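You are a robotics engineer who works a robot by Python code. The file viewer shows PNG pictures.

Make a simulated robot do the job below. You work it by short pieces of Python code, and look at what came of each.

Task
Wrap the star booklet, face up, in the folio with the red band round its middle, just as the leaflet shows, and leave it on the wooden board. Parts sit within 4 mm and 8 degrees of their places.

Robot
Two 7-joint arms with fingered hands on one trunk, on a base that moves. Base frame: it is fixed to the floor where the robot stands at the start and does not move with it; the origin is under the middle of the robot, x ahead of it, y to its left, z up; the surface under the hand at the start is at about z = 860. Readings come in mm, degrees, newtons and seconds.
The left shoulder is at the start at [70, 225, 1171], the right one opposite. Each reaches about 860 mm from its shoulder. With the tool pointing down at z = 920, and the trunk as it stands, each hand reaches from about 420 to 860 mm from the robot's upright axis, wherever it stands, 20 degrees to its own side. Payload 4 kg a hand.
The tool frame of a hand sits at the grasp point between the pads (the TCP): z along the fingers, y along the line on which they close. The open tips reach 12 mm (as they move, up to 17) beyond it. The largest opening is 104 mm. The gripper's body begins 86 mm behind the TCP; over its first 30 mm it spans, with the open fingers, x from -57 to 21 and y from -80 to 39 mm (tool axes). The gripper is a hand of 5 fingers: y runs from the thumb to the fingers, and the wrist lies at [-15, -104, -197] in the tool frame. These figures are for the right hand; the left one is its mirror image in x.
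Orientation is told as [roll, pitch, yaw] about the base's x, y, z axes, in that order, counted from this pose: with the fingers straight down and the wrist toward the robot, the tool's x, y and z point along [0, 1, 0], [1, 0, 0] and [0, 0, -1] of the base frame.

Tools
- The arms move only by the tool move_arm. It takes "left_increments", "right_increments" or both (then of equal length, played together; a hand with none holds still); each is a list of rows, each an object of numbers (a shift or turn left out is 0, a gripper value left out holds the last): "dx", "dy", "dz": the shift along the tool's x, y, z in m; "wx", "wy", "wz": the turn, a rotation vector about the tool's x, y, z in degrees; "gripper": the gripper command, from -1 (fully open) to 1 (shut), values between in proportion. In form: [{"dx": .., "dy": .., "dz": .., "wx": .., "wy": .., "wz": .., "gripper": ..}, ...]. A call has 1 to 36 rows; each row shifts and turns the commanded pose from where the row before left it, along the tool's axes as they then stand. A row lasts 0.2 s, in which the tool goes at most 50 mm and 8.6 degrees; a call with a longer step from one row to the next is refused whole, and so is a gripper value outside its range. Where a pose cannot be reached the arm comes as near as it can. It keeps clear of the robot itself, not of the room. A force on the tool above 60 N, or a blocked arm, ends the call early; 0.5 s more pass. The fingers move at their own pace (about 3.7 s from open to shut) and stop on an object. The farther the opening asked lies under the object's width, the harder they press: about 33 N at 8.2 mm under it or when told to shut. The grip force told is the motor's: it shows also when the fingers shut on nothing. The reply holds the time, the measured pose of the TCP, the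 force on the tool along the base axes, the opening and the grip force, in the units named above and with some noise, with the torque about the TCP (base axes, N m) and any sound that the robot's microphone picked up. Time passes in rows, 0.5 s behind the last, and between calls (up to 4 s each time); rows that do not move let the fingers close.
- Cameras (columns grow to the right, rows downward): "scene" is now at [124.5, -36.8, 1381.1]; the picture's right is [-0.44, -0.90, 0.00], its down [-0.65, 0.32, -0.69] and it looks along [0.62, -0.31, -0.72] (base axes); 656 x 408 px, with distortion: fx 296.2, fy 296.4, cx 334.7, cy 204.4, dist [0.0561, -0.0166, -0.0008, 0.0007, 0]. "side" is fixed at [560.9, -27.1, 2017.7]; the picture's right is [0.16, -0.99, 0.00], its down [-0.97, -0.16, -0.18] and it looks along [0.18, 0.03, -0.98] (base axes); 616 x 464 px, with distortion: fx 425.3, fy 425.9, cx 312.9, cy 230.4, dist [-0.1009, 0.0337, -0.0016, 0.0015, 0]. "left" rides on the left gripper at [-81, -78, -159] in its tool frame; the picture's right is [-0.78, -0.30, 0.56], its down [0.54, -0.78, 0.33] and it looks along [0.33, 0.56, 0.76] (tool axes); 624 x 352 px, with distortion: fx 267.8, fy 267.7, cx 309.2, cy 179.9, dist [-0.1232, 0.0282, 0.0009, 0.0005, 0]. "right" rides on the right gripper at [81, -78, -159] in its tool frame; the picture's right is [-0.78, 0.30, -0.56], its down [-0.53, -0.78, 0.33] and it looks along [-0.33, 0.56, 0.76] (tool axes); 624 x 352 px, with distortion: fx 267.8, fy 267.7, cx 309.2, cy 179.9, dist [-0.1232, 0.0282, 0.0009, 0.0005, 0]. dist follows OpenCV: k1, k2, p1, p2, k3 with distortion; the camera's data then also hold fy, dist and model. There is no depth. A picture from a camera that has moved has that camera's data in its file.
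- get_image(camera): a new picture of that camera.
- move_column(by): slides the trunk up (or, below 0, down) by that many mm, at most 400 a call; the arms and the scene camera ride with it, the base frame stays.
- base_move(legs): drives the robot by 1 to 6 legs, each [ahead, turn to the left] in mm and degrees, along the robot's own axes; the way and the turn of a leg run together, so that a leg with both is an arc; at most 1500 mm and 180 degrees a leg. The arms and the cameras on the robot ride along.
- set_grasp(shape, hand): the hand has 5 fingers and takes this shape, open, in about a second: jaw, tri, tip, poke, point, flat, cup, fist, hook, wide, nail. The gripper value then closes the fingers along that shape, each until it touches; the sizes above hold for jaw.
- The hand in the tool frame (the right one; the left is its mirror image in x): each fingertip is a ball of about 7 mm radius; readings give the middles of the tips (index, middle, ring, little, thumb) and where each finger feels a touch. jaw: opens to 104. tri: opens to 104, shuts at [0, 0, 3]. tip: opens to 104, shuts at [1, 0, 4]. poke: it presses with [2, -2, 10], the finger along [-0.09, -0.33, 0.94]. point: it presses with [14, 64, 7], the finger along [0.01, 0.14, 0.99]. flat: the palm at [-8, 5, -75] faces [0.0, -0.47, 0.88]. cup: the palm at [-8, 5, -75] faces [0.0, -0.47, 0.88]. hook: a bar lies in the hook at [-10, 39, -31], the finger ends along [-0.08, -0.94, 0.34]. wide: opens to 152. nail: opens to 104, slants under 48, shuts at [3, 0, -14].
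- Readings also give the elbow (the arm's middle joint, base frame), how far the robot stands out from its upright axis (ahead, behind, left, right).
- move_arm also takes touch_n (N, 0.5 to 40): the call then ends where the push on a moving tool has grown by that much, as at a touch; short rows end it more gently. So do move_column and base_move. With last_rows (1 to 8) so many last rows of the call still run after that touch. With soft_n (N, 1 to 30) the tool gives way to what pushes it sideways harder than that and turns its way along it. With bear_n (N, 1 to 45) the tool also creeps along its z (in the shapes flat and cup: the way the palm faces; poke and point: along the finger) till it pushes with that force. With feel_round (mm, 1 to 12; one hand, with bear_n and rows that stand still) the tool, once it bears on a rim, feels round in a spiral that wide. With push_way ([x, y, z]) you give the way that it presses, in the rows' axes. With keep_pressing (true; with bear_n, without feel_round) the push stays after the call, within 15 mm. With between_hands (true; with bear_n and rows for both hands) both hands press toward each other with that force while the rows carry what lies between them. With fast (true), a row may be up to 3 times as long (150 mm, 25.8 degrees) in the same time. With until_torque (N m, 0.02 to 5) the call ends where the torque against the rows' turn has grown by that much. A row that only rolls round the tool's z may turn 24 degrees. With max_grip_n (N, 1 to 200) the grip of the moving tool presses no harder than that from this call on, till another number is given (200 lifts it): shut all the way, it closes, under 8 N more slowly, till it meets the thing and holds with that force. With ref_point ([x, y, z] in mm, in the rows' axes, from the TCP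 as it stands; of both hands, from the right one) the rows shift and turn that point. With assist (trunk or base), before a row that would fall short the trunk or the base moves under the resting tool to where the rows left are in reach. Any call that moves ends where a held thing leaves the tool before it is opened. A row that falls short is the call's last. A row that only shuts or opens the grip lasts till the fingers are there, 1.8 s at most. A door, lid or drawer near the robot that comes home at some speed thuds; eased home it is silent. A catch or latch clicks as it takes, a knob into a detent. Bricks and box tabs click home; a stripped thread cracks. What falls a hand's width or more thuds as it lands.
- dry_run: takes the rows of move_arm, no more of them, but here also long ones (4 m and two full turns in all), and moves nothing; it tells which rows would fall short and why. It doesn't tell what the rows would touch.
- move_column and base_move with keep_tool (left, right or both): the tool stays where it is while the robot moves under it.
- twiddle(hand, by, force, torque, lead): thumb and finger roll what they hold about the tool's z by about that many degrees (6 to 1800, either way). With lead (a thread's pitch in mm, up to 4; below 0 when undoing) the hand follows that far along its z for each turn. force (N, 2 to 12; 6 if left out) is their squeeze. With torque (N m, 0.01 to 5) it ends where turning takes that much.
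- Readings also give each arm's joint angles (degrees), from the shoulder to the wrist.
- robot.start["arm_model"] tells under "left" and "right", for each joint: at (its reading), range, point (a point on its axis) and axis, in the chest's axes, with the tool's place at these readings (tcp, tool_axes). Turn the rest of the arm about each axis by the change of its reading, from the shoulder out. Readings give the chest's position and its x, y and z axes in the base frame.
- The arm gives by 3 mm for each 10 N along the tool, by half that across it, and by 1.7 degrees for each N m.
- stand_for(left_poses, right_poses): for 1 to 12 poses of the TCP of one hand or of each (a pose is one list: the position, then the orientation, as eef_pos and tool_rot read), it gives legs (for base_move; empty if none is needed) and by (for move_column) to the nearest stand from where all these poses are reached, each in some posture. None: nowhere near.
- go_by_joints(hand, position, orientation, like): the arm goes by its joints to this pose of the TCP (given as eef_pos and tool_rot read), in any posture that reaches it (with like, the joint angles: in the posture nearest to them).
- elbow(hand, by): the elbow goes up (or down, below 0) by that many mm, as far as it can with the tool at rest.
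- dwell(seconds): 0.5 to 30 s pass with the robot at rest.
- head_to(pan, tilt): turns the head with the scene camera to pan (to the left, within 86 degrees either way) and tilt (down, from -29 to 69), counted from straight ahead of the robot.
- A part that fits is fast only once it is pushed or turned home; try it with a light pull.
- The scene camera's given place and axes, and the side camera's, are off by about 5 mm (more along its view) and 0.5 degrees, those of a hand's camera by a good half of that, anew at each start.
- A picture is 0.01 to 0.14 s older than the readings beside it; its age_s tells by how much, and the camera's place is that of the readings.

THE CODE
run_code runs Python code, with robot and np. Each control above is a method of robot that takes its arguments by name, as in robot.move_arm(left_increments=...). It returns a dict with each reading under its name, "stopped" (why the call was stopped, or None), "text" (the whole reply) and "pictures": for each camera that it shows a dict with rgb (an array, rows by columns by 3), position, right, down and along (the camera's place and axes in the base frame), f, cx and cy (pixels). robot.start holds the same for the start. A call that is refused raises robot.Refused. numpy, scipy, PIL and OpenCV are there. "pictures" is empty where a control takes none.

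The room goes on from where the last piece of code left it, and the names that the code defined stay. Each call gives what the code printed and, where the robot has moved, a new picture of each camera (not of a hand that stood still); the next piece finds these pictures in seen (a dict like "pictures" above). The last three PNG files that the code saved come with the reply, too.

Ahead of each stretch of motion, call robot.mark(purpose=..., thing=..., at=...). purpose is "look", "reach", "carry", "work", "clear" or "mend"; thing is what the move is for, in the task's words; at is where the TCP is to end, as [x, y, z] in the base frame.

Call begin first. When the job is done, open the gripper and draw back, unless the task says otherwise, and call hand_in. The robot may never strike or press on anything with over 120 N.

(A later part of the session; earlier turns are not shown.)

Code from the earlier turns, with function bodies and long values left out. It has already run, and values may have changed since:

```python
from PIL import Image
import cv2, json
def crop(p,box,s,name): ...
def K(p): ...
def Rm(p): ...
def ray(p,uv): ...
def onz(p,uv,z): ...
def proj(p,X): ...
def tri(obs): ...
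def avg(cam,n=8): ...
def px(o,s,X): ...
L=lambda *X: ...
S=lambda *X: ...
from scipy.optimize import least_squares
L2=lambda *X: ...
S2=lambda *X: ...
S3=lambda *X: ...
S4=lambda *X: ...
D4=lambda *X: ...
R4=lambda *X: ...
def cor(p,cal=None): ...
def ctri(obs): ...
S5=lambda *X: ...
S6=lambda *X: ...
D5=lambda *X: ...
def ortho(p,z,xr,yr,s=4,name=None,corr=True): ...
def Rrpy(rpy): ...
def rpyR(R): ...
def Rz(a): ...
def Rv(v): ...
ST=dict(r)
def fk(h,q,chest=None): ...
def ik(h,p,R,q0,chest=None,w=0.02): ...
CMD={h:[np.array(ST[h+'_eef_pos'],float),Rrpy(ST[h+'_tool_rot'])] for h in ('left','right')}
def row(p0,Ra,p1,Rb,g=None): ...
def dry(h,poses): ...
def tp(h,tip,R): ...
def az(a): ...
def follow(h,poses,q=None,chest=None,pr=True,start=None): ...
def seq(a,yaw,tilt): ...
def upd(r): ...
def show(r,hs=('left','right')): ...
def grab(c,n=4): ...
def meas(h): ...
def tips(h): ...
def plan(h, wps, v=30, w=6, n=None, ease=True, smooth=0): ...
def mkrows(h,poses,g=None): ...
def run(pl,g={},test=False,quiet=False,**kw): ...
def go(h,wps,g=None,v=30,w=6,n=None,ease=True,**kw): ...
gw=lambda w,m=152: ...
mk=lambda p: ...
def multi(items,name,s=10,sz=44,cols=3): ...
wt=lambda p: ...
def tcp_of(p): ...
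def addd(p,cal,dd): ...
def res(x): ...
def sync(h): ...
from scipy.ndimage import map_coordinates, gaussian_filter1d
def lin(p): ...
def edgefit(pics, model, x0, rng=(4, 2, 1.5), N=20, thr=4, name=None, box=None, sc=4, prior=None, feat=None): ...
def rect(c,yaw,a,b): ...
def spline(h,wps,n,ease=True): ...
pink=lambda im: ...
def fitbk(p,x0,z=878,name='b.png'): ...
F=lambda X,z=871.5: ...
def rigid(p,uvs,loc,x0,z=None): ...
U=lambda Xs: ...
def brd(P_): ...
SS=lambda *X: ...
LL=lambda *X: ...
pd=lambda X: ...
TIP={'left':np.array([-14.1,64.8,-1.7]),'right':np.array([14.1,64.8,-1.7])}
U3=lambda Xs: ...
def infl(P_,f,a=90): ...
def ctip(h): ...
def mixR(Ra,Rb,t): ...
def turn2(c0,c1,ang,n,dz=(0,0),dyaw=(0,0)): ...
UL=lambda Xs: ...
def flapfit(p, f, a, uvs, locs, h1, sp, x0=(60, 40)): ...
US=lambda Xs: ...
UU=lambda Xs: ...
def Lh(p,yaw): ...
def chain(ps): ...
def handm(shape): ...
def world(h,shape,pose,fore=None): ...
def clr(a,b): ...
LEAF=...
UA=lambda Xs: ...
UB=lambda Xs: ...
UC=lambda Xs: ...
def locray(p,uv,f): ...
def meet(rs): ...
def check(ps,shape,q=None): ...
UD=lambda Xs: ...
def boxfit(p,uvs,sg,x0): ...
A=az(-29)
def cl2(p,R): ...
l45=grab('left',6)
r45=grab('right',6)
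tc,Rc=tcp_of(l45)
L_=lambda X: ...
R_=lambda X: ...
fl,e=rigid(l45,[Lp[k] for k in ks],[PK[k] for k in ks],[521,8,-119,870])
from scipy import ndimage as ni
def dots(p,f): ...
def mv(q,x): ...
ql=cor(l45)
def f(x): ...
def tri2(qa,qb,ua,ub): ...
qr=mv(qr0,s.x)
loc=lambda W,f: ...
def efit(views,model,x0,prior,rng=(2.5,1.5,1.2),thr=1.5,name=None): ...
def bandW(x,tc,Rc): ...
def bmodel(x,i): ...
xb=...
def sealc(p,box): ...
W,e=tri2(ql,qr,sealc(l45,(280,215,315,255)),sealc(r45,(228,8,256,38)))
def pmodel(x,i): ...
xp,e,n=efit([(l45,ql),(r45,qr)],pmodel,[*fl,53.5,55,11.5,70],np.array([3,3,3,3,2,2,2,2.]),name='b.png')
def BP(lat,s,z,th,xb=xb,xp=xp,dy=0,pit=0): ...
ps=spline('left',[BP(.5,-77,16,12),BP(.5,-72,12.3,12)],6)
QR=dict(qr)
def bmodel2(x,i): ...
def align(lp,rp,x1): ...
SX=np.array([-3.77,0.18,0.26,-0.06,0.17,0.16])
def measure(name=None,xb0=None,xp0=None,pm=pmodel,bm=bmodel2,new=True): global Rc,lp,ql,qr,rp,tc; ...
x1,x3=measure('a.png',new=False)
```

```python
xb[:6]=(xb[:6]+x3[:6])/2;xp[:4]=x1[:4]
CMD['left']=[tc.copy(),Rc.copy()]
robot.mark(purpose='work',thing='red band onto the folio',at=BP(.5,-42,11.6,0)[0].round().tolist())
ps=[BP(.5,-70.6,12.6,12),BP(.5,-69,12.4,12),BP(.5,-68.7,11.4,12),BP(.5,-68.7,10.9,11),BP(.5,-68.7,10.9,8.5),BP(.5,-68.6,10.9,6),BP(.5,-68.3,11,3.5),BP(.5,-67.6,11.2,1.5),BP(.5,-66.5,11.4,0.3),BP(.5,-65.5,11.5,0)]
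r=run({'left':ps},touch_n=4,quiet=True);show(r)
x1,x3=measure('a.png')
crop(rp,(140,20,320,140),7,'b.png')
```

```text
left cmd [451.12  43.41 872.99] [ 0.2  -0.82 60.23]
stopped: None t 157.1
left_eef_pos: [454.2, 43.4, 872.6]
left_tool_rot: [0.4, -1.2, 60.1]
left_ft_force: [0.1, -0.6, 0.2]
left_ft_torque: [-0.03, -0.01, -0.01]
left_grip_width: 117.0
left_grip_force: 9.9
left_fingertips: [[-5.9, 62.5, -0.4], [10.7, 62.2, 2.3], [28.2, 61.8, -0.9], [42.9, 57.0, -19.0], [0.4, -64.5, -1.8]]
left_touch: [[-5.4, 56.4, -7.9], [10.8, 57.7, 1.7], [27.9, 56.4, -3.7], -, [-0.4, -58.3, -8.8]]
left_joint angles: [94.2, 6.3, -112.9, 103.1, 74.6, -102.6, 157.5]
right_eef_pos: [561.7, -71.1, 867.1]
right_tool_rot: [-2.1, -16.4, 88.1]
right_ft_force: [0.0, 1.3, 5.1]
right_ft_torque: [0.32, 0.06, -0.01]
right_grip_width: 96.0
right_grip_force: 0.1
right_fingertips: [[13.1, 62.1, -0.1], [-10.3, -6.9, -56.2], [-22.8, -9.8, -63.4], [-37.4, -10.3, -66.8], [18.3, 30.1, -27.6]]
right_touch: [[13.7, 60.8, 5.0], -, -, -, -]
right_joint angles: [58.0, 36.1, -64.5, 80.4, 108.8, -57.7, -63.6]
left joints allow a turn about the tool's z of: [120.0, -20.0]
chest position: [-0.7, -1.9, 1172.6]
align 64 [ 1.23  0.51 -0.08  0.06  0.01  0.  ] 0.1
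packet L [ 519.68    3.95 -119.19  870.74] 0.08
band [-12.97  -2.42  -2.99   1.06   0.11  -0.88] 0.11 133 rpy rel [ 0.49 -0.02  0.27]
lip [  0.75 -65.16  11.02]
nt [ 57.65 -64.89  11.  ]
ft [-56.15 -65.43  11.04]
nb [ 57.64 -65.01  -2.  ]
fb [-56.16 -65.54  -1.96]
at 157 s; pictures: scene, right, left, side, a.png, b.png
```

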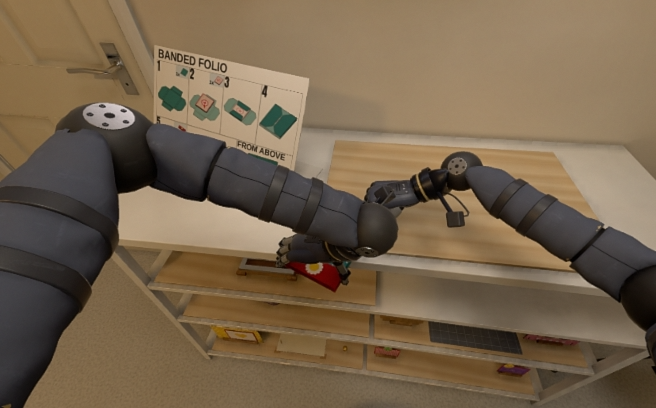

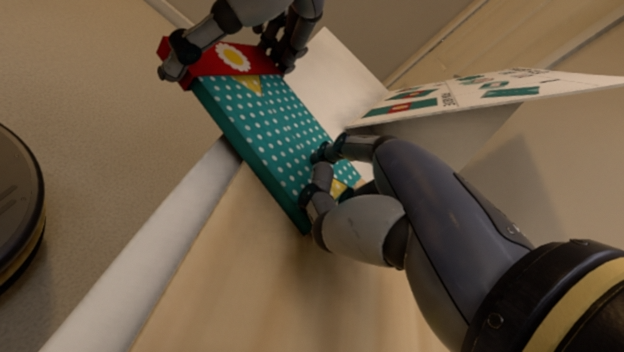

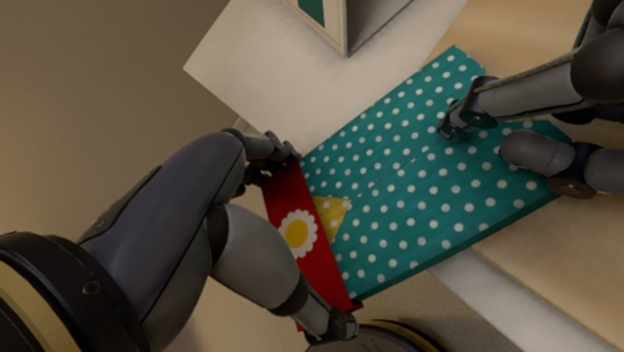

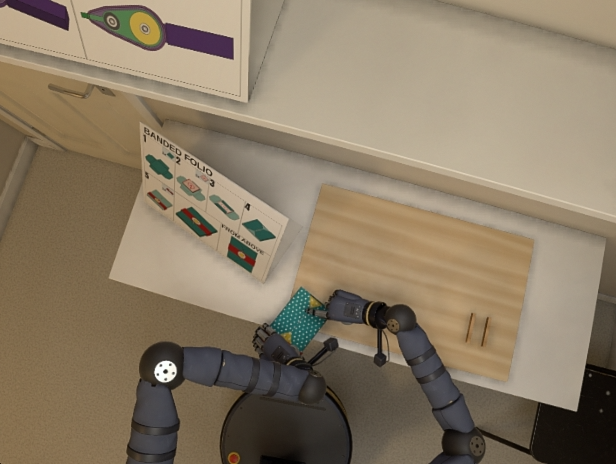

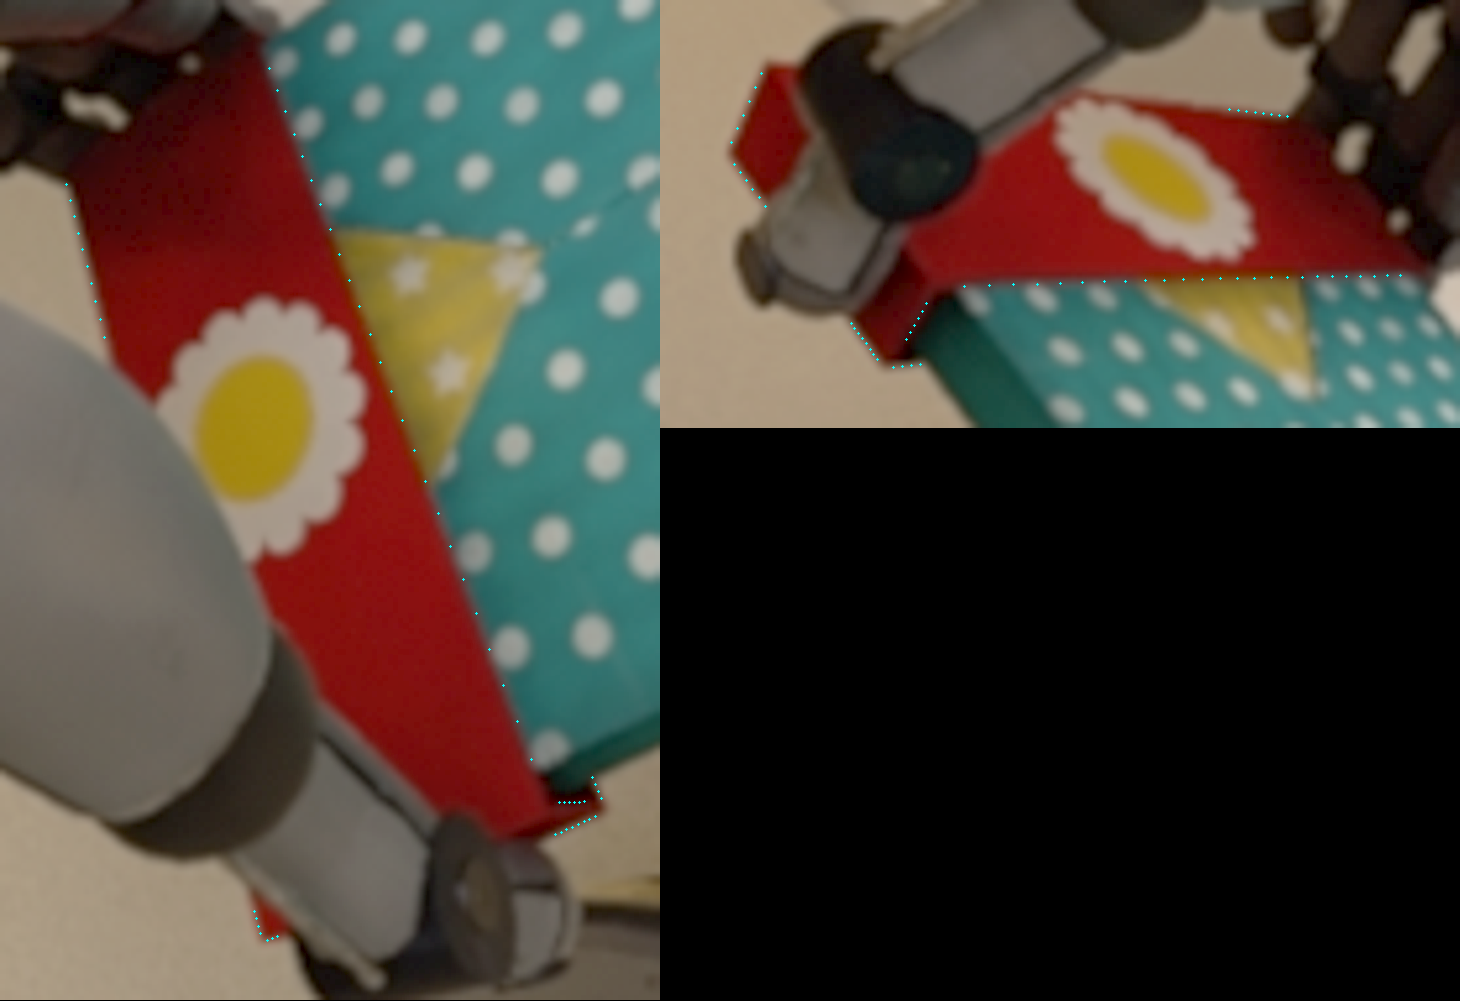

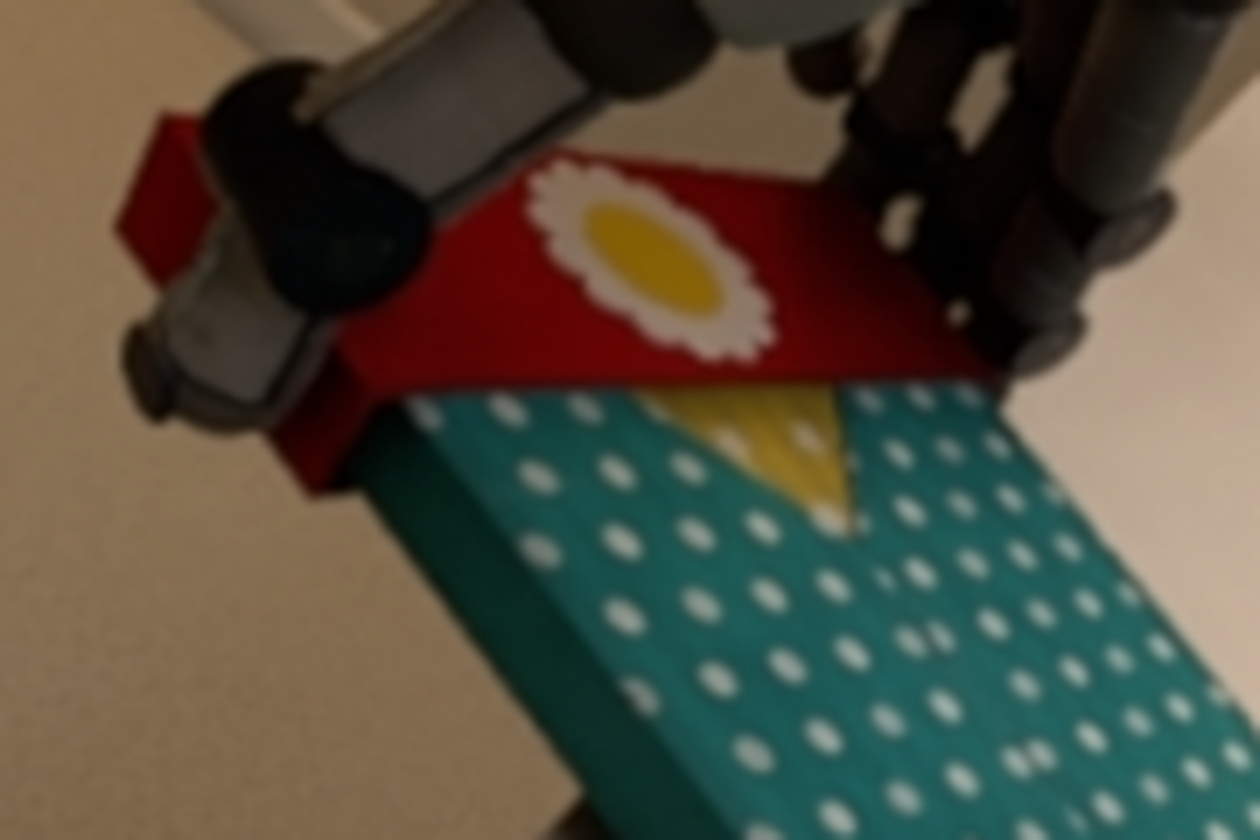

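```python
xp[:4]=x1[:4]
for uv in [(184,68),(255,128),(432,272),(515,347)]: print('table edge',loc(onz(ql,uv,xp[3]-6.5),xp))
for uv in [(478,246),(600,320),(450,32),(466,3)]: print('board edge',loc(onz(ql,uv,xp[3]-.5),xp))
print('left tips',loc(np.array(ST['left_fingertips'])@Rc.T+tc,xp))
trr,Rrr=tcp_of(rp);off=qr['position']-cor(rp)['position'];print(off)
print('right tip',loc(trr+off+Rrr@ST['right_fingertips'][0],xp),'thumb',loc(trr+off+Rrr@ST['right_fingertips'][4],xp))
Rw=world('right','point',(trr+off,Rrr),np.array(ST['right_elbow'])-[0,0,30])
check([BP(.5,s_,15.7,np.degrees(3.2/(70-s_))) for s_ in(-50,-35,-20,-5,10,20)],64)
Rw0=Rw.copy();Rw=Rw0+np.r_[A*11,0]
check([BP(.5,s_,15.7,np.degrees(3.2/(70-s_))) for s_ in(10,20)],64)
Rw=Rw0+np.r_[A*27,0]
check([BP(.5,s_,15.7,np.degrees(3.2/(70-s_))) for s_ in(10,20)],64);Rw=Rw0
crop(lp,(380,30,620,230),5,'a.png')
```

```text
table edge [-469.31 -241.59   -6.5 ]
table edge [-147.26 -108.12   -6.5 ]
table edge [ 57.62 -20.23  -6.5 ]
table edge [103.93  -3.08  -6.5 ]
board edge [57.49  7.64 -0.5 ]
board edge [104.34  30.96  -0.5 ]
board edge [-76.59  80.87  -0.5 ]
board edge [-91.21 105.41  -0.5 ]
left tips [[ -64.28  -71.61    3.19]
 [ -64.21  -88.23    0.59]
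 [ -63.94 -105.71    3.91]
 [ -58.95 -120.34   22.01]
 [  62.65  -79.27    2.26]]
[-1.55  0.66  0.22]
right tip [-1.06 32.59 14.62] thumb [35.89 44.75 31.78]
[465.  37. 877.] [ 2. -1. 60.] leaf 94 right (43, [500.0, -85.0, 1043.0]) 0.0
[478.  29. 877.] [ 2. -1. 60.] leaf 84 right (35, [514.0, -93.0, 1043.0]) 0.0
[492.  22. 877.] [ 2. -1. 60.] leaf 76 right (28, [528.0, -101.0, 1043.0]) 0.0
[505.  15. 877.] [ 3. -1. 60.] leaf 70 right (20, [542.0, -109.0, 1042.0]) 0.0
[518.   8. 878.] [ 3. -1. 60.] leaf 67 right (11, [556.0, -117.0, 1041.0]) 0.0
[526.   3. 878.] [ 4. -1. 60.] leaf 65 right (6, [566.0, -122.0, 1040.0]) 0.0
[518.   8. 878.] [ 3. -1. 60.] leaf 67 right (16, [556.0, -117.0, 1041.0]) 0.0
[526.   3. 878.] [ 4. -1. 60.] leaf 65 right (10, [566.0, -122.0, 1040.0]) 0.0
[518.   8. 878.] [ 3. -1. 60.] leaf 67 right (25, [556.0, -117.0, 1041.0]) 0.0
[526.   3. 878.] [ 4. -1. 60.] leaf 65 right (18, [566.0, -122.0, 1040.0]) 0.0
at 157 s; pictures: a.png
```

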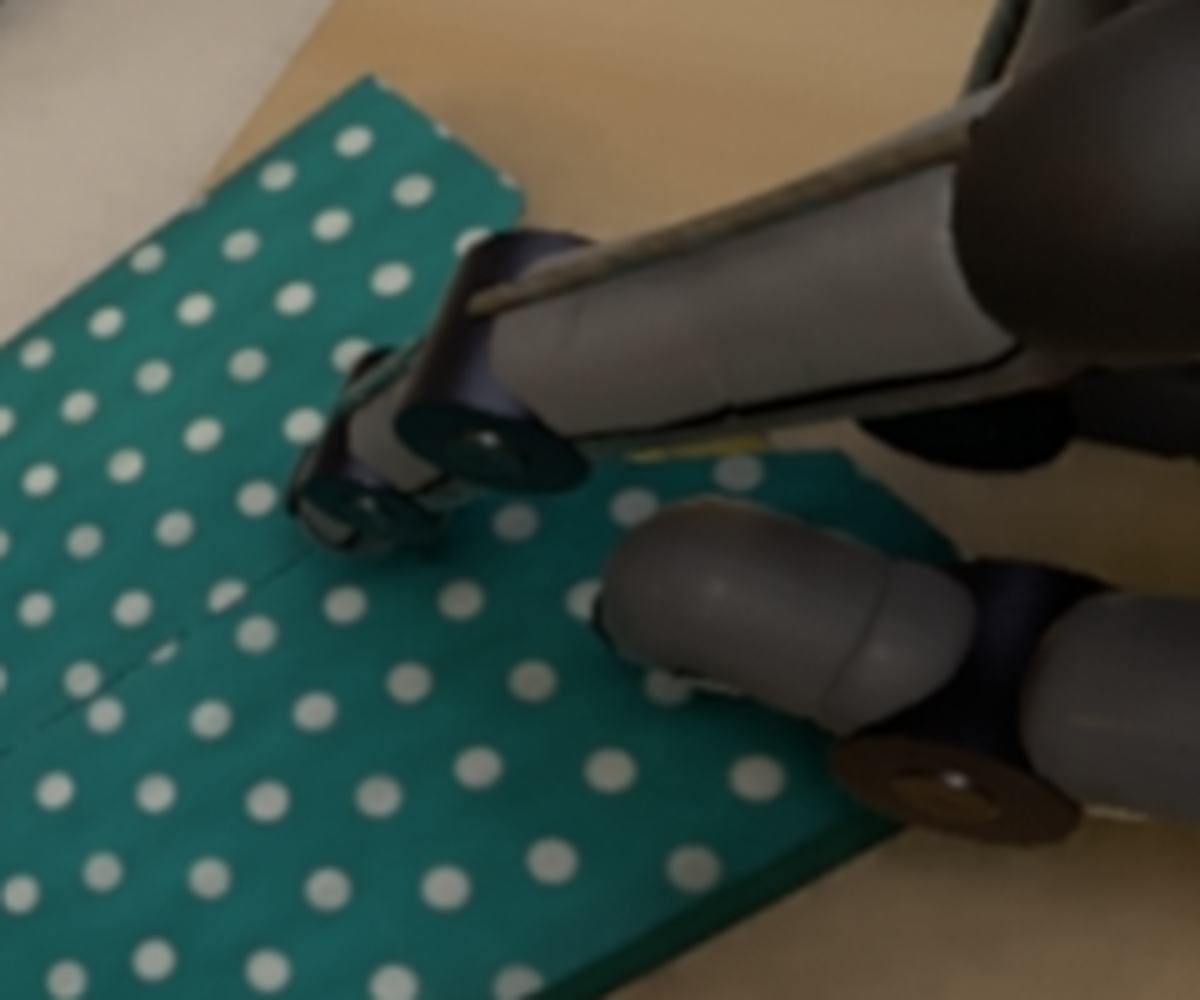

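```python
xb[:6]=(xb[:6]+x3[:6])/2
CMD['left']=[tc.copy(),Rc.copy()]
ps=[BP(.5,s_,z,th) for s_,z,th in [(-63,11.7,.2),(-60,12.8,.4),(-57,14.2,.8),(-53.5,15.3,1.2),(-49.5,15.8,1.4),(-45,16,1.6),(-40.5,16,1.7),(-36,16,1.8),(-31.5,16,1.9),(-27,16,2),(-23,15.8,2),(-20,15.6,2)]]
robot.mark(purpose='work',thing='red band onto the folio',at=ps[-1][0].round().tolist())
if run({'left':ps},test=True):
    r=run({'left':ps},touch_n=6,quiet=True);show(r)
def pmodel2(x,i):
    R=Rz(x[2])@Rv([-TH,0,0]);o=np.array([x[0],x[1],x[3]])+Rz(x[2])@[0,70,0];P_=lambda a,b,c:o+R@np.array([a,b-70,c],float);wt,wb,h,Ln=x[4:8]
    return [(P_(-wt,S0,11),P_(-wt,67,11),25),(P_(wt,S0,11),P_(wt,45,11),20),(P_(wb,S0,11-h),P_(wb,45,11-h),20),(P_(-50,Ln,10.9),P_(-27,Ln,10.4),14)]
TH=1.8;S0=-15
x1,x3=measure('a.png',pm=pmodel2)
crop(rp,(160,20,380,200),6,'b.png')
```

```text
every row is in reach
left cmd [491.62  22.06 877.29] [ 2.05 -0.91 59.98]
stopped: None t 160.0
left_eef_pos: [493.9, 23.2, 877.8]
left_tool_rot: [2.0, -0.6, 59.9]
left_ft_force: [-0.6, 1.0, -1.9]
left_ft_torque: [-0.12, 0.06, 0.1]
left_grip_width: 115.4
left_grip_force: 10.0
left_fingertips: [[-5.9, 62.5, -0.4], [10.7, 62.2, 2.3], [28.2, 61.8, -0.9], [42.9, 57.0, -19.0], [-1.1, -65.1, -2.2]]
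left_touch: [[-5.8, 57.3, -8.0], [11.0, 57.9, 2.1], [27.9, 57.1, -3.0], -, [-0.8, -59.2, -9.1]]
left_joint angles: [93.7, 2.8, -111.6, 91.6, 75.0, -101.6, 148.4]
right_eef_pos: [560.9, -70.3, 868.1]
right_tool_rot: [-2.1, -16.6, 88.1]
right_ft_force: [0.6, 0.3, 4.7]
right_ft_torque: [0.37, 0.08, -0.06]
right_grip_width: 96.0
right_grip_force: 0.0
right_fingertips: [[14.4, 61.8, 0.6], [-10.3, -6.9, -56.2], [-22.8, -9.8, -63.4], [-37.4, -10.3, -66.8], [18.3, 30.1, -27.6]]
right_touch: [[13.5, 61.5, 4.0], -, -, -, -]
right_joint angles: [57.9, 36.1, -64.3, 80.3, 108.9, -57.7, -63.7]
left joints allow a turn about the tool's z of: [120.0, -30.0]
chest position: [-0.6, -1.5, 1172.6]
align 35 [-1.55 -1.96  1.21 -0.21 -0.39 -0.02] 0.2
packet L [ 519.93    3.47 -119.38  870.91] 0.11
band [-12.6   -2.42  -1.36   0.97   0.08  -1.54] 0.11 102 rpy rel [1.91 0.42 0.8 ]
lip [  0.39 -22.35  13.78]
nt [ 57.28 -21.55  14.2 ]
ft [-56.5  -23.15  13.36]
nb [ 57.39 -21.99   1.21]
fb [-56.4  -23.58   0.36]
at 160 s; pictures: scene, left, side, a.png, b.png
```

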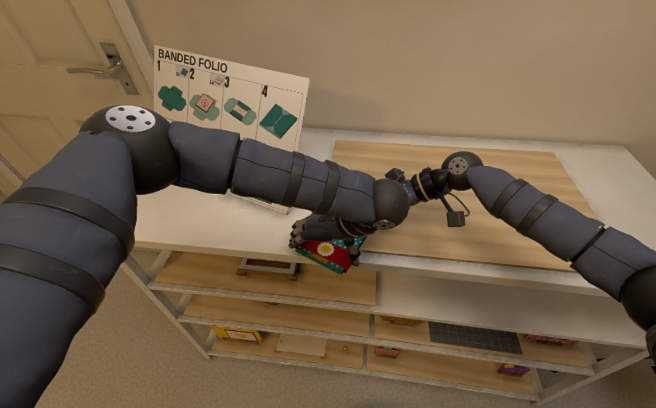

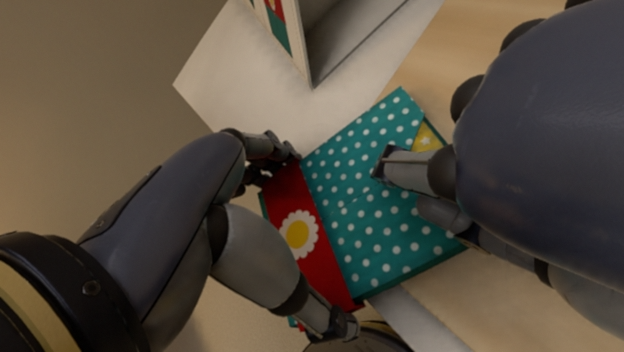

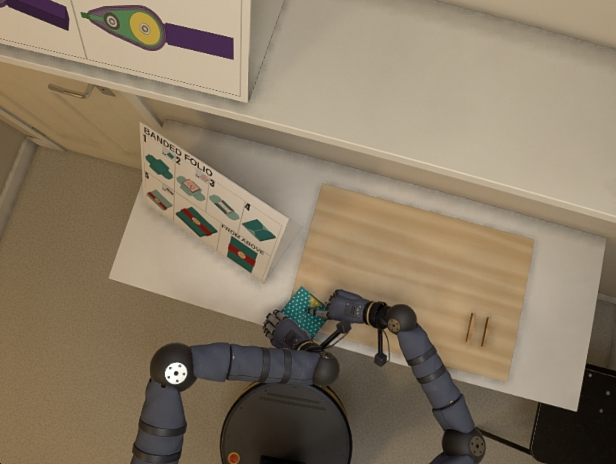

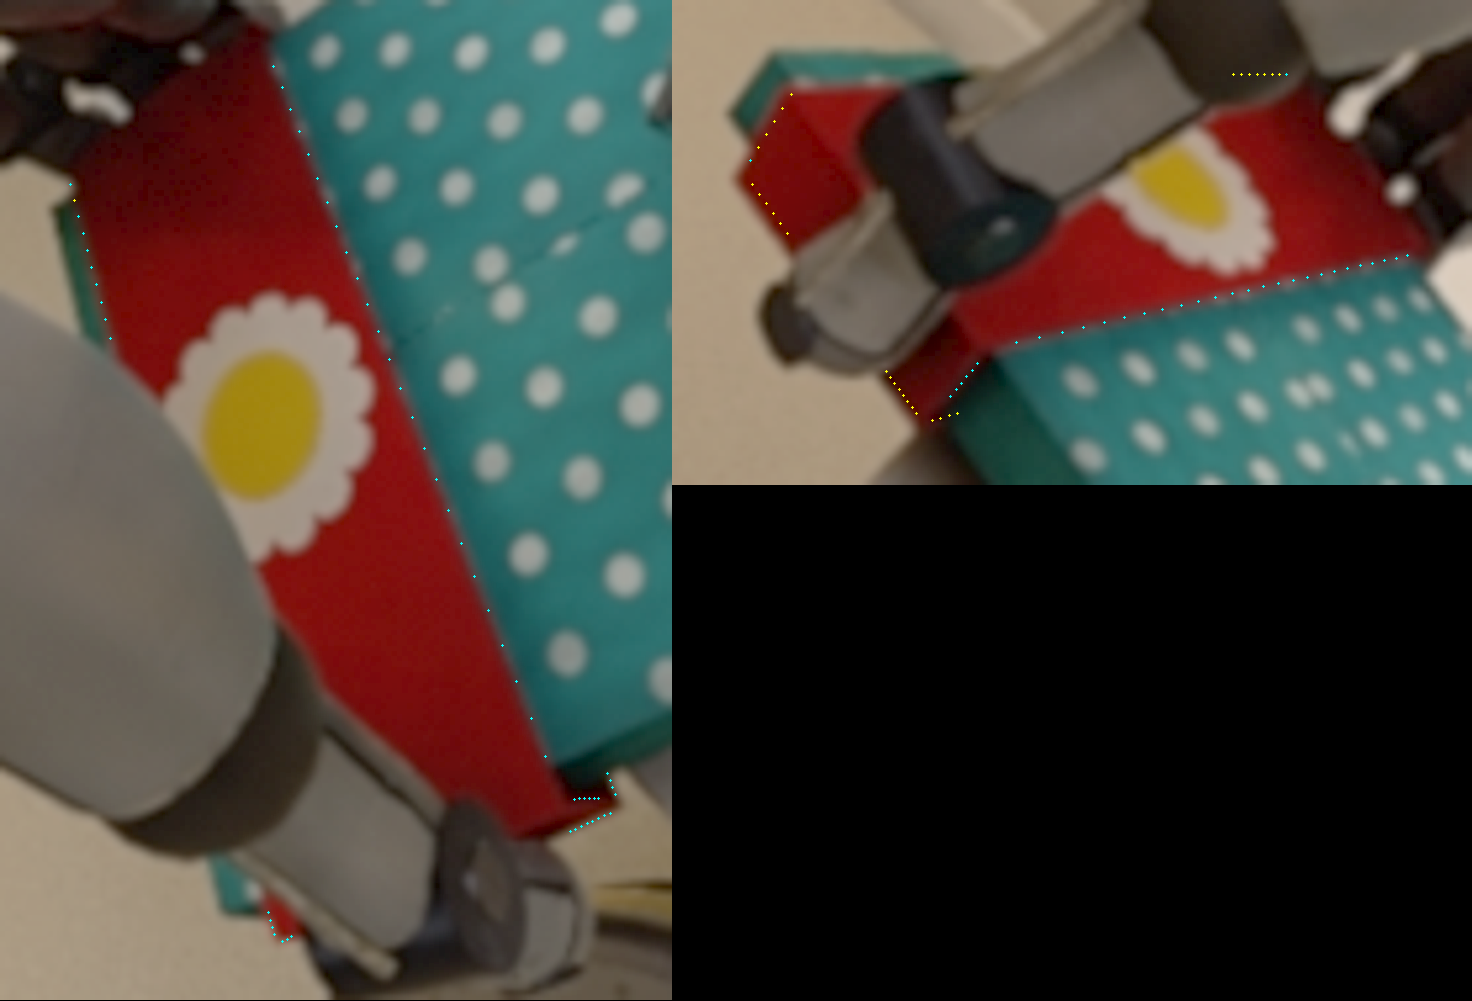

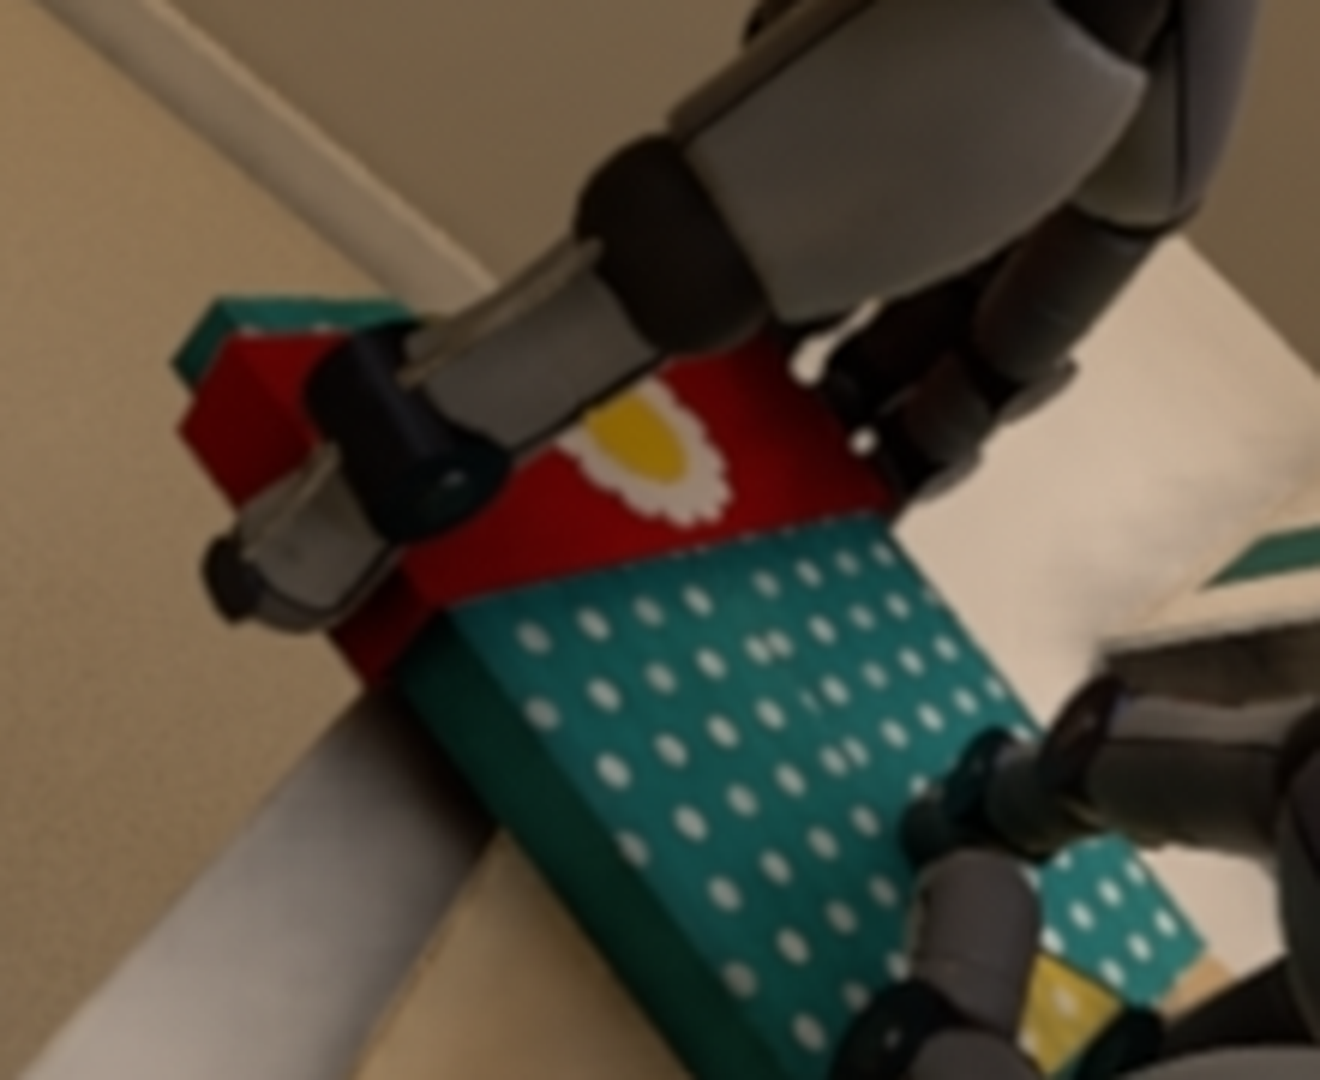

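```python
print(TIP,CMD['right'][0],rpyR(CMD['right'][1]))
t0=CMD['right'][0]+CMD['right'][1]@[14,62,0.5]
def RT(d,z,yaw): 
    R=Rrpy([-2,-16,yaw]);return t0+A*d+[0,0,z]-R@[14,62,.5],R
offR=meas('right')[0]-CMD['right'][0]+[-1.5,.5,0]
for yaw in(88,96,103,110):
    p_,R_w=RT(25,-2,yaw);Rw=world('right','point',(p_+offR,R_w),np.array(ST['right_elbow'])+[40,20,-30])
    check([BP(.5,20,15,3)],64);print(yaw,clr(Rw,LEAF),dry('right',[(p_,R_w)])['text'][:60])
```

```text
{'left': array([-13.7,  62. ,  -0.2]), 'right': array([14.1, 64.8, -1.7])} [560.65 -68.4  867.25] [ -2. -16.  88.]
[526.   3. 877.] [ 3. -1. 60.] leaf 65 right (18, [564.0, -122.0, 1041.0]) 0.0
88 (131, [569.0, -20.0, 884.0]) every row is in reach
right fingertips at the last pose, as 
[526.   3. 877.] [ 3. -1. 60.] leaf 65 right (24, [564.0, -122.0, 1041.0]) 0.0
96 (131, [569.0, -20.0, 884.0]) every row is in reach
right fingertips at the last pose, as 
[526.   3. 877.] [ 3. -1. 60.] leaf 65 right (30, [564.0, -122.0, 1041.0]) 0.0
103 (131, [569.0, -20.0, 884.0]) every row is in reach
right fingertips at the last pose, as 
[526.   3. 877.] [ 3. -1. 60.] leaf 65 right (36, [564.0, -122.0, 1041.0]) 0.0
110 (131, [569.0, -20.0, 884.0]) every row is in reach
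right fingertips at the last pose, as
at 160 s; pictures: scene, side
```

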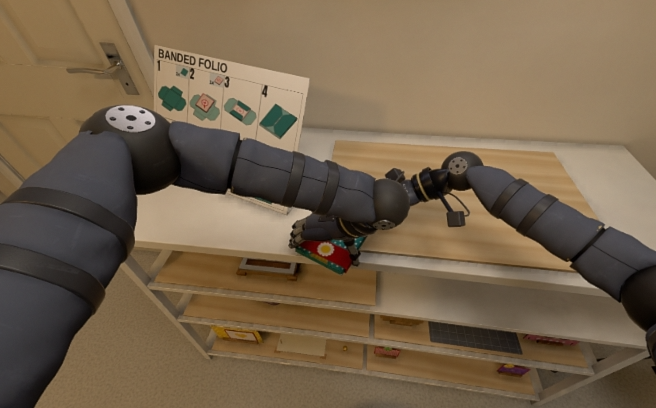

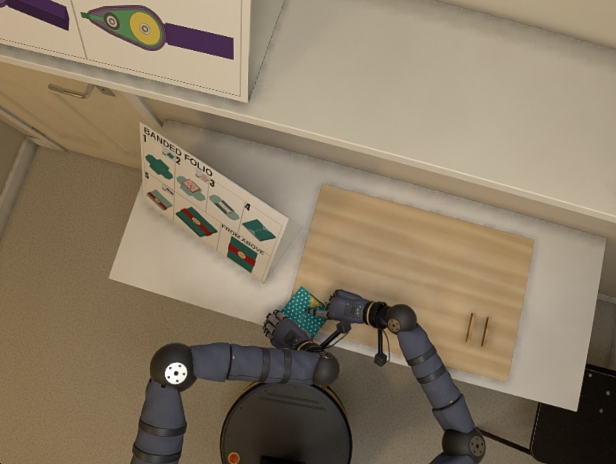

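```python
robot.mark(purpose='reach',thing='far end of the folio, to hold it',at=RT(25,-2,102)[0].round().tolist())
ps=[RT(0,3,88),RT(.5,8,88),RT(4,13,90),RT(11,15,94),RT(19,14,98.5),RT(24,11,101.5),RT(25,7,102)]
r=run({'right':ps},quiet=True);show(r)
lp=grab('left',5);rp=grab('right',5)
crop(lp,(240,70,540,340),4,'a.png');crop(rp,(160,20,400,220),5,'b.png')
```

```text
right cmd [596.76 -75.86 874.25] [ -2. -16. 102.]
stopped: None t 161.7
left_eef_pos: [493.9, 22.1, 878.1]
left_tool_rot: [1.9, -0.9, 59.7]
left_ft_force: [-0.3, 0.7, -0.3]
left_ft_torque: [0.0, 0.04, 0.03]
left_grip_width: 114.6
left_grip_force: 10.1
left_fingertips: [[-5.8, 63.1, -0.6], [10.7, 62.2, 2.3], [27.7, 61.7, -0.6], [42.9, 57.0, -19.0], [0.3, -64.6, -1.8]]
left_touch: [[-7.4, 57.2, -7.0], [11.2, 57.2, 1.6], [27.2, 56.9, -3.6], -, [-1.5, -57.7, -8.2]]
left_joint angles: [93.8, 2.7, -111.6, 91.6, 75.0, -101.8, 148.3]
right_eef_pos: [595.4, -79.5, 871.5]
right_tool_rot: [-1.8, -15.9, 102.0]
right_ft_force: [0.3, -0.5, -0.6]
right_ft_torque: [-0.01, -0.05, -0.02]
right_grip_width: 96.0
right_grip_force: 0.1
right_fingertips: [[14.4, 61.8, 0.6], [-10.3, -6.9, -56.2], [-22.8, -9.8, -63.4], [-37.4, -10.3, -66.8], [18.3, 30.1, -27.6]]
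right_joint angles: [64.3, 24.7, -62.8, 55.9, 114.2, -77.2, -83.4]
right joints allow a turn about the tool's z of: [120.0, -40.0]
chest position: [-0.5, -0.3, 1171.6]
at 162 s; pictures: scene, right, side, a.png, b.png
```

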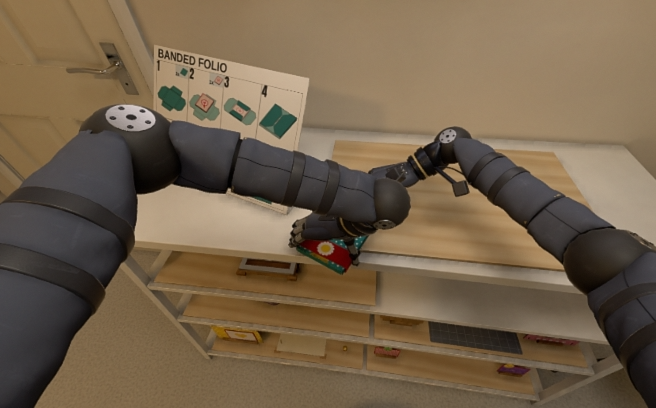

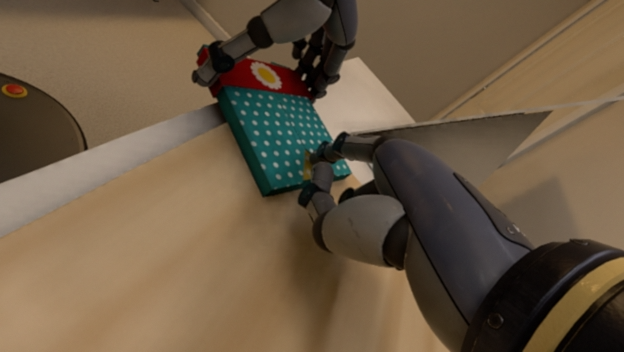

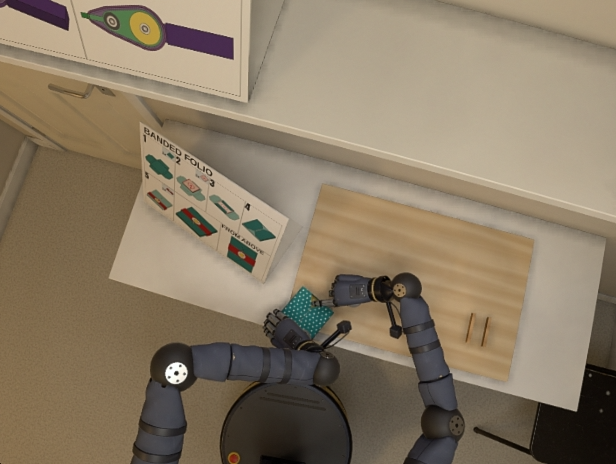

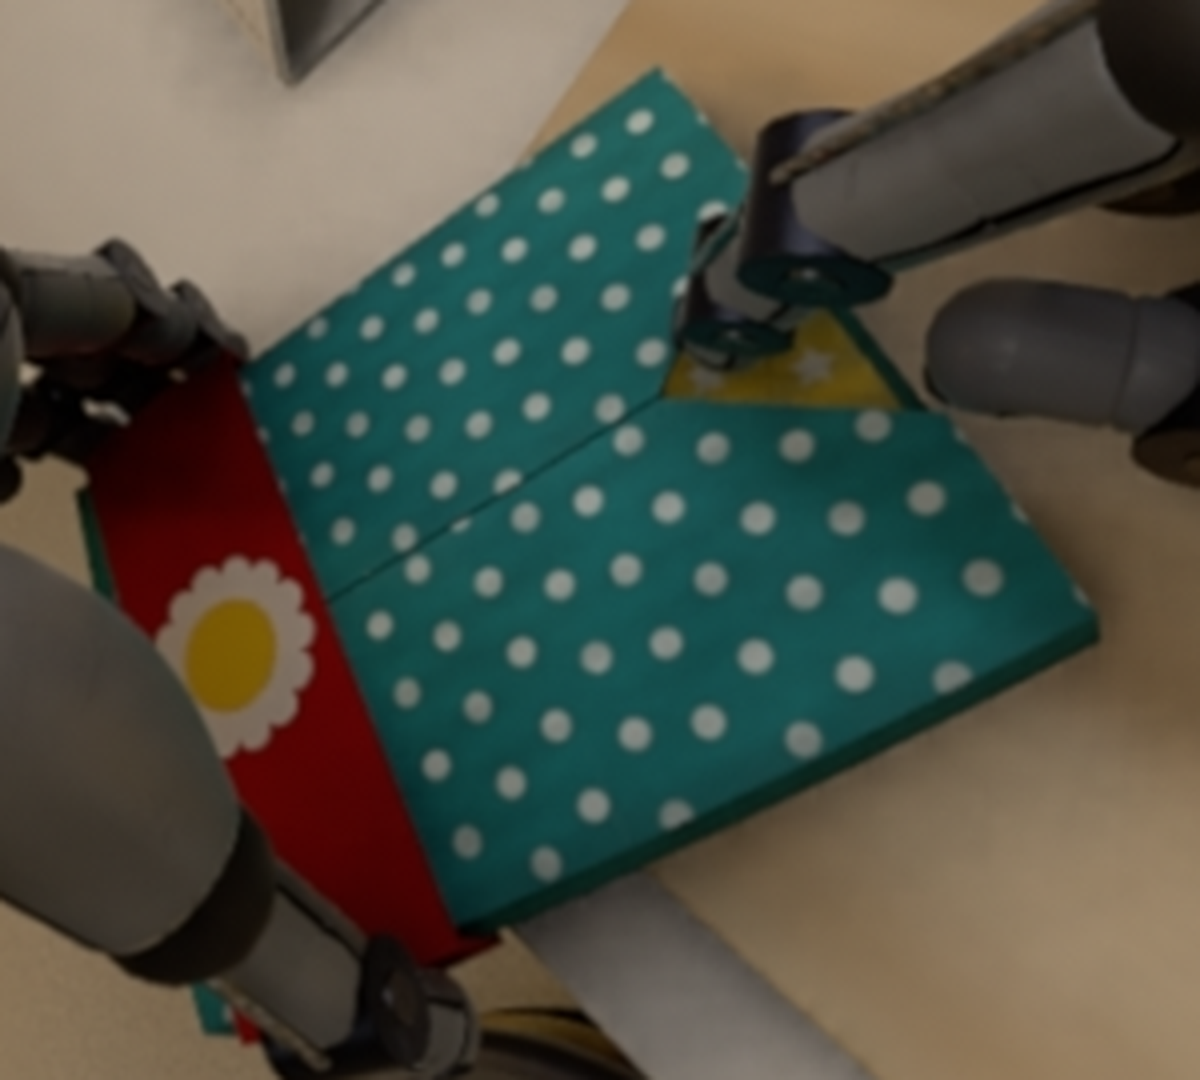

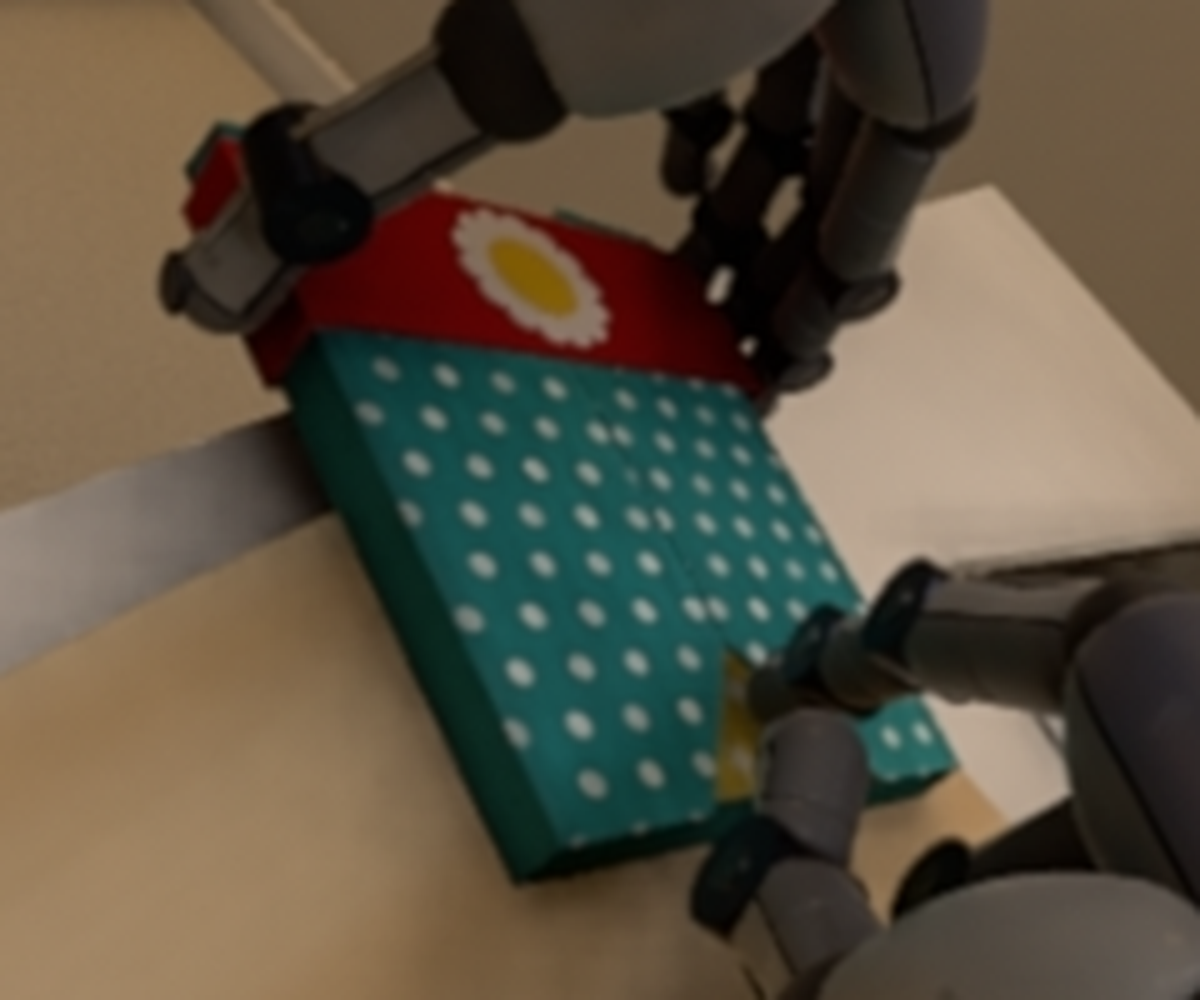

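```python
tc,Rc=tcp_of(lp);ql=cor(lp)
for X,z in [((659,66),11),((1096,610),11),((240,367),13.8),((457,927),13.8),((663,398),13.5),((203,1035),15.2),((77,492),15.2)]: print(loc(onz(ql,px((240,70),4,X),xp[3]+z),xp))
robot.mark(purpose='work',thing='hold the folio down',at=RT(25,-1,102)[0].round().tolist())
r=run({'right':[RT(25,z,102) for z in(5,3.3,2,1,0,-1)]},touch_n=4.5,quiet=True);show(r)
```

```text
[-51.72  75.85  11.  ]
[57.21 73.01 11.  ]
[-54.12 -18.23  13.8 ]
[ 55.56 -18.38  13.8 ]
[ 2.9  44.63 13.5 ]
[ 54.34 -66.49  15.2 ]
[-53.84 -63.88  15.2 ]
right cmd [596.9 -78.8 866.8] [ -1.7 -16.5 102.1]
stopped: stopped in row 6 (right hand): the force on the tool changed by as much as was asked; the commanded pose now lies on the row's line, as far along as the tool got t 163.7
left_eef_pos: [493.6, 22.2, 878.0]
left_tool_rot: [1.9, -0.7, 59.9]
left_ft_force: [0.7, 0.3, -0.4]
left_ft_torque: [-0.07, 0.0, 0.03]
left_grip_width: 115.1
left_grip_force: 9.6
left_fingertips: [[-5.8, 63.1, -0.6], [10.7, 62.2, 2.3], [27.7, 61.7, -0.6], [42.9, 57.0, -19.0], [0.3, -64.6, -1.8]]
left_touch: [[-5.7, 56.9, -7.3], [10.9, 57.0, 1.8], [27.1, 56.6, -3.8], -, [-0.2, -59.4, -8.6]]
left_joint angles: [93.8, 2.7, -111.6, 91.6, 75.1, -101.7, 148.3]
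right_eef_pos: [596.9, -78.8, 866.8]
right_tool_rot: [-1.7, -16.5, 102.1]
right_ft_force: [-0.5, -1.0, 2.2]
right_ft_torque: [0.15, 0.04, -0.06]
right_grip_width: 0.0
right_grip_force: 0.0
right_fingertips: [[14.8, 63.0, 0.1], [-10.3, -6.9, -56.2], [-22.8, -9.8, -63.4], [-37.4, -10.3, -66.8], [18.3, 30.1, -27.6]]
right_touch: [[14.4, 63.0, 5.2], -, -, -, -]
right_joint angles: [63.7, 24.2, -62.4, 54.6, 114.4, -77.4, -84.5]
right joints allow a turn about the tool's z of: [120.0, -40.0]
chest position: [-0.9, -0.3, 1171.6]
stopped in row 6 (right hand): the force on the tool changed by as much as was asked; the commanded pose now lies on the row's line, as far along as the tool got
at 164 s; pictures: scene, right, side
```

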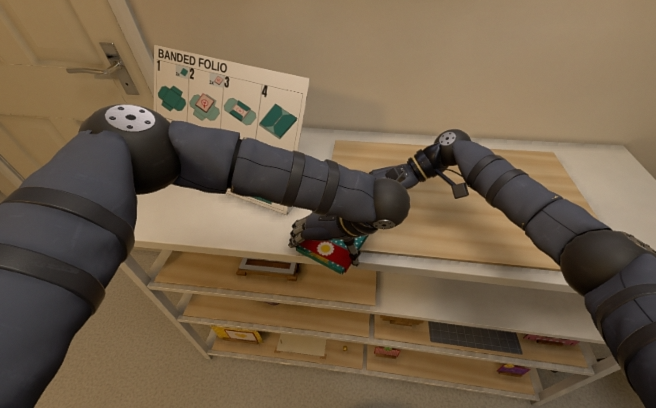

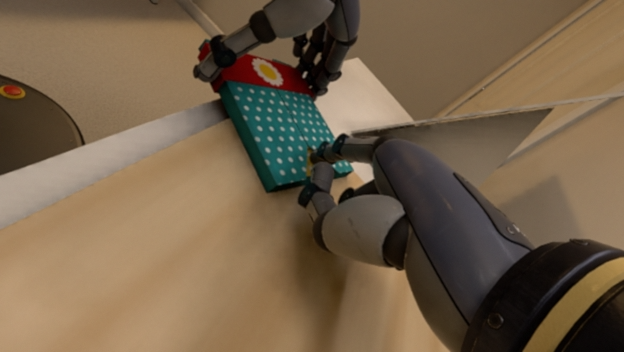

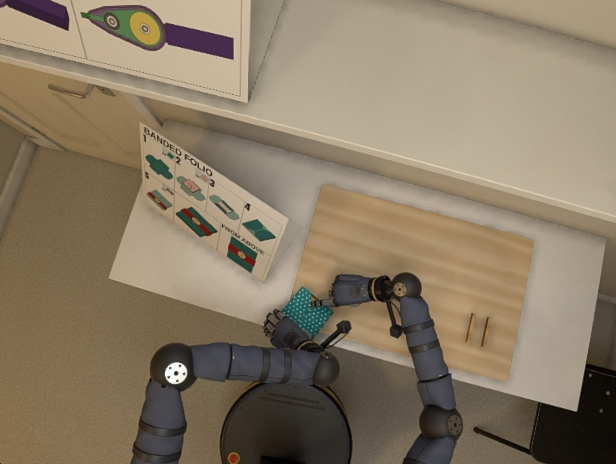

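```python
lp=grab('left',5);tc,Rc=tcp_of(lp);ql=cor(lp)
def PF(x):
    R=Rz(x[2])@Rv([-x[4],x[5],0]);return np.array([x[0],x[1],x[3]]),R
def pm3(x,i):
    o,R=PF(x);P_=lambda *a:o+R@np.array(a,float);wt=x[6];s1,s2=x[7],x[8]
    e=[(P_(-wt,s1+6,11),P_(-wt,67,11),25),(P_(wt,s2+4,11),P_(wt,67,11),20),(P_(55.66,s2+8,0.1),P_(55.66,67,0.1),20),(P_(-51,70,11),P_(-29,70,11.4),14),(P_(51,70,11),P_(29,70,11.4),14),(P_(-50,s1,13.2),P_(50,s2,13.2),25)]
    e+=[(P_(-51,-70,11),P_(-32,-70,11.4),8),(P_(53,-70,11),P_(48,-70,11.1),6)]
    return e
x5,e,n=efit([(lp,ql)],pm3,[523,0.3,-120.3,873,1.8,0,54.3,-23.5,-22],np.array([5,5,3,3,.7,.5,1,3,3]),rng=(4,2,1.2),name='a.png');print(x5,e,n);print(tc,rpyR(Rc))
```

```text
[ 521.89    1.08 -120.19  873.59    1.42   -0.03   54.25  -23.31  -21.18] 0.08 136
[492.47  21.51 878.  ] [ 1.9  -0.59 59.88]
at 164 s; pictures: a.png
```

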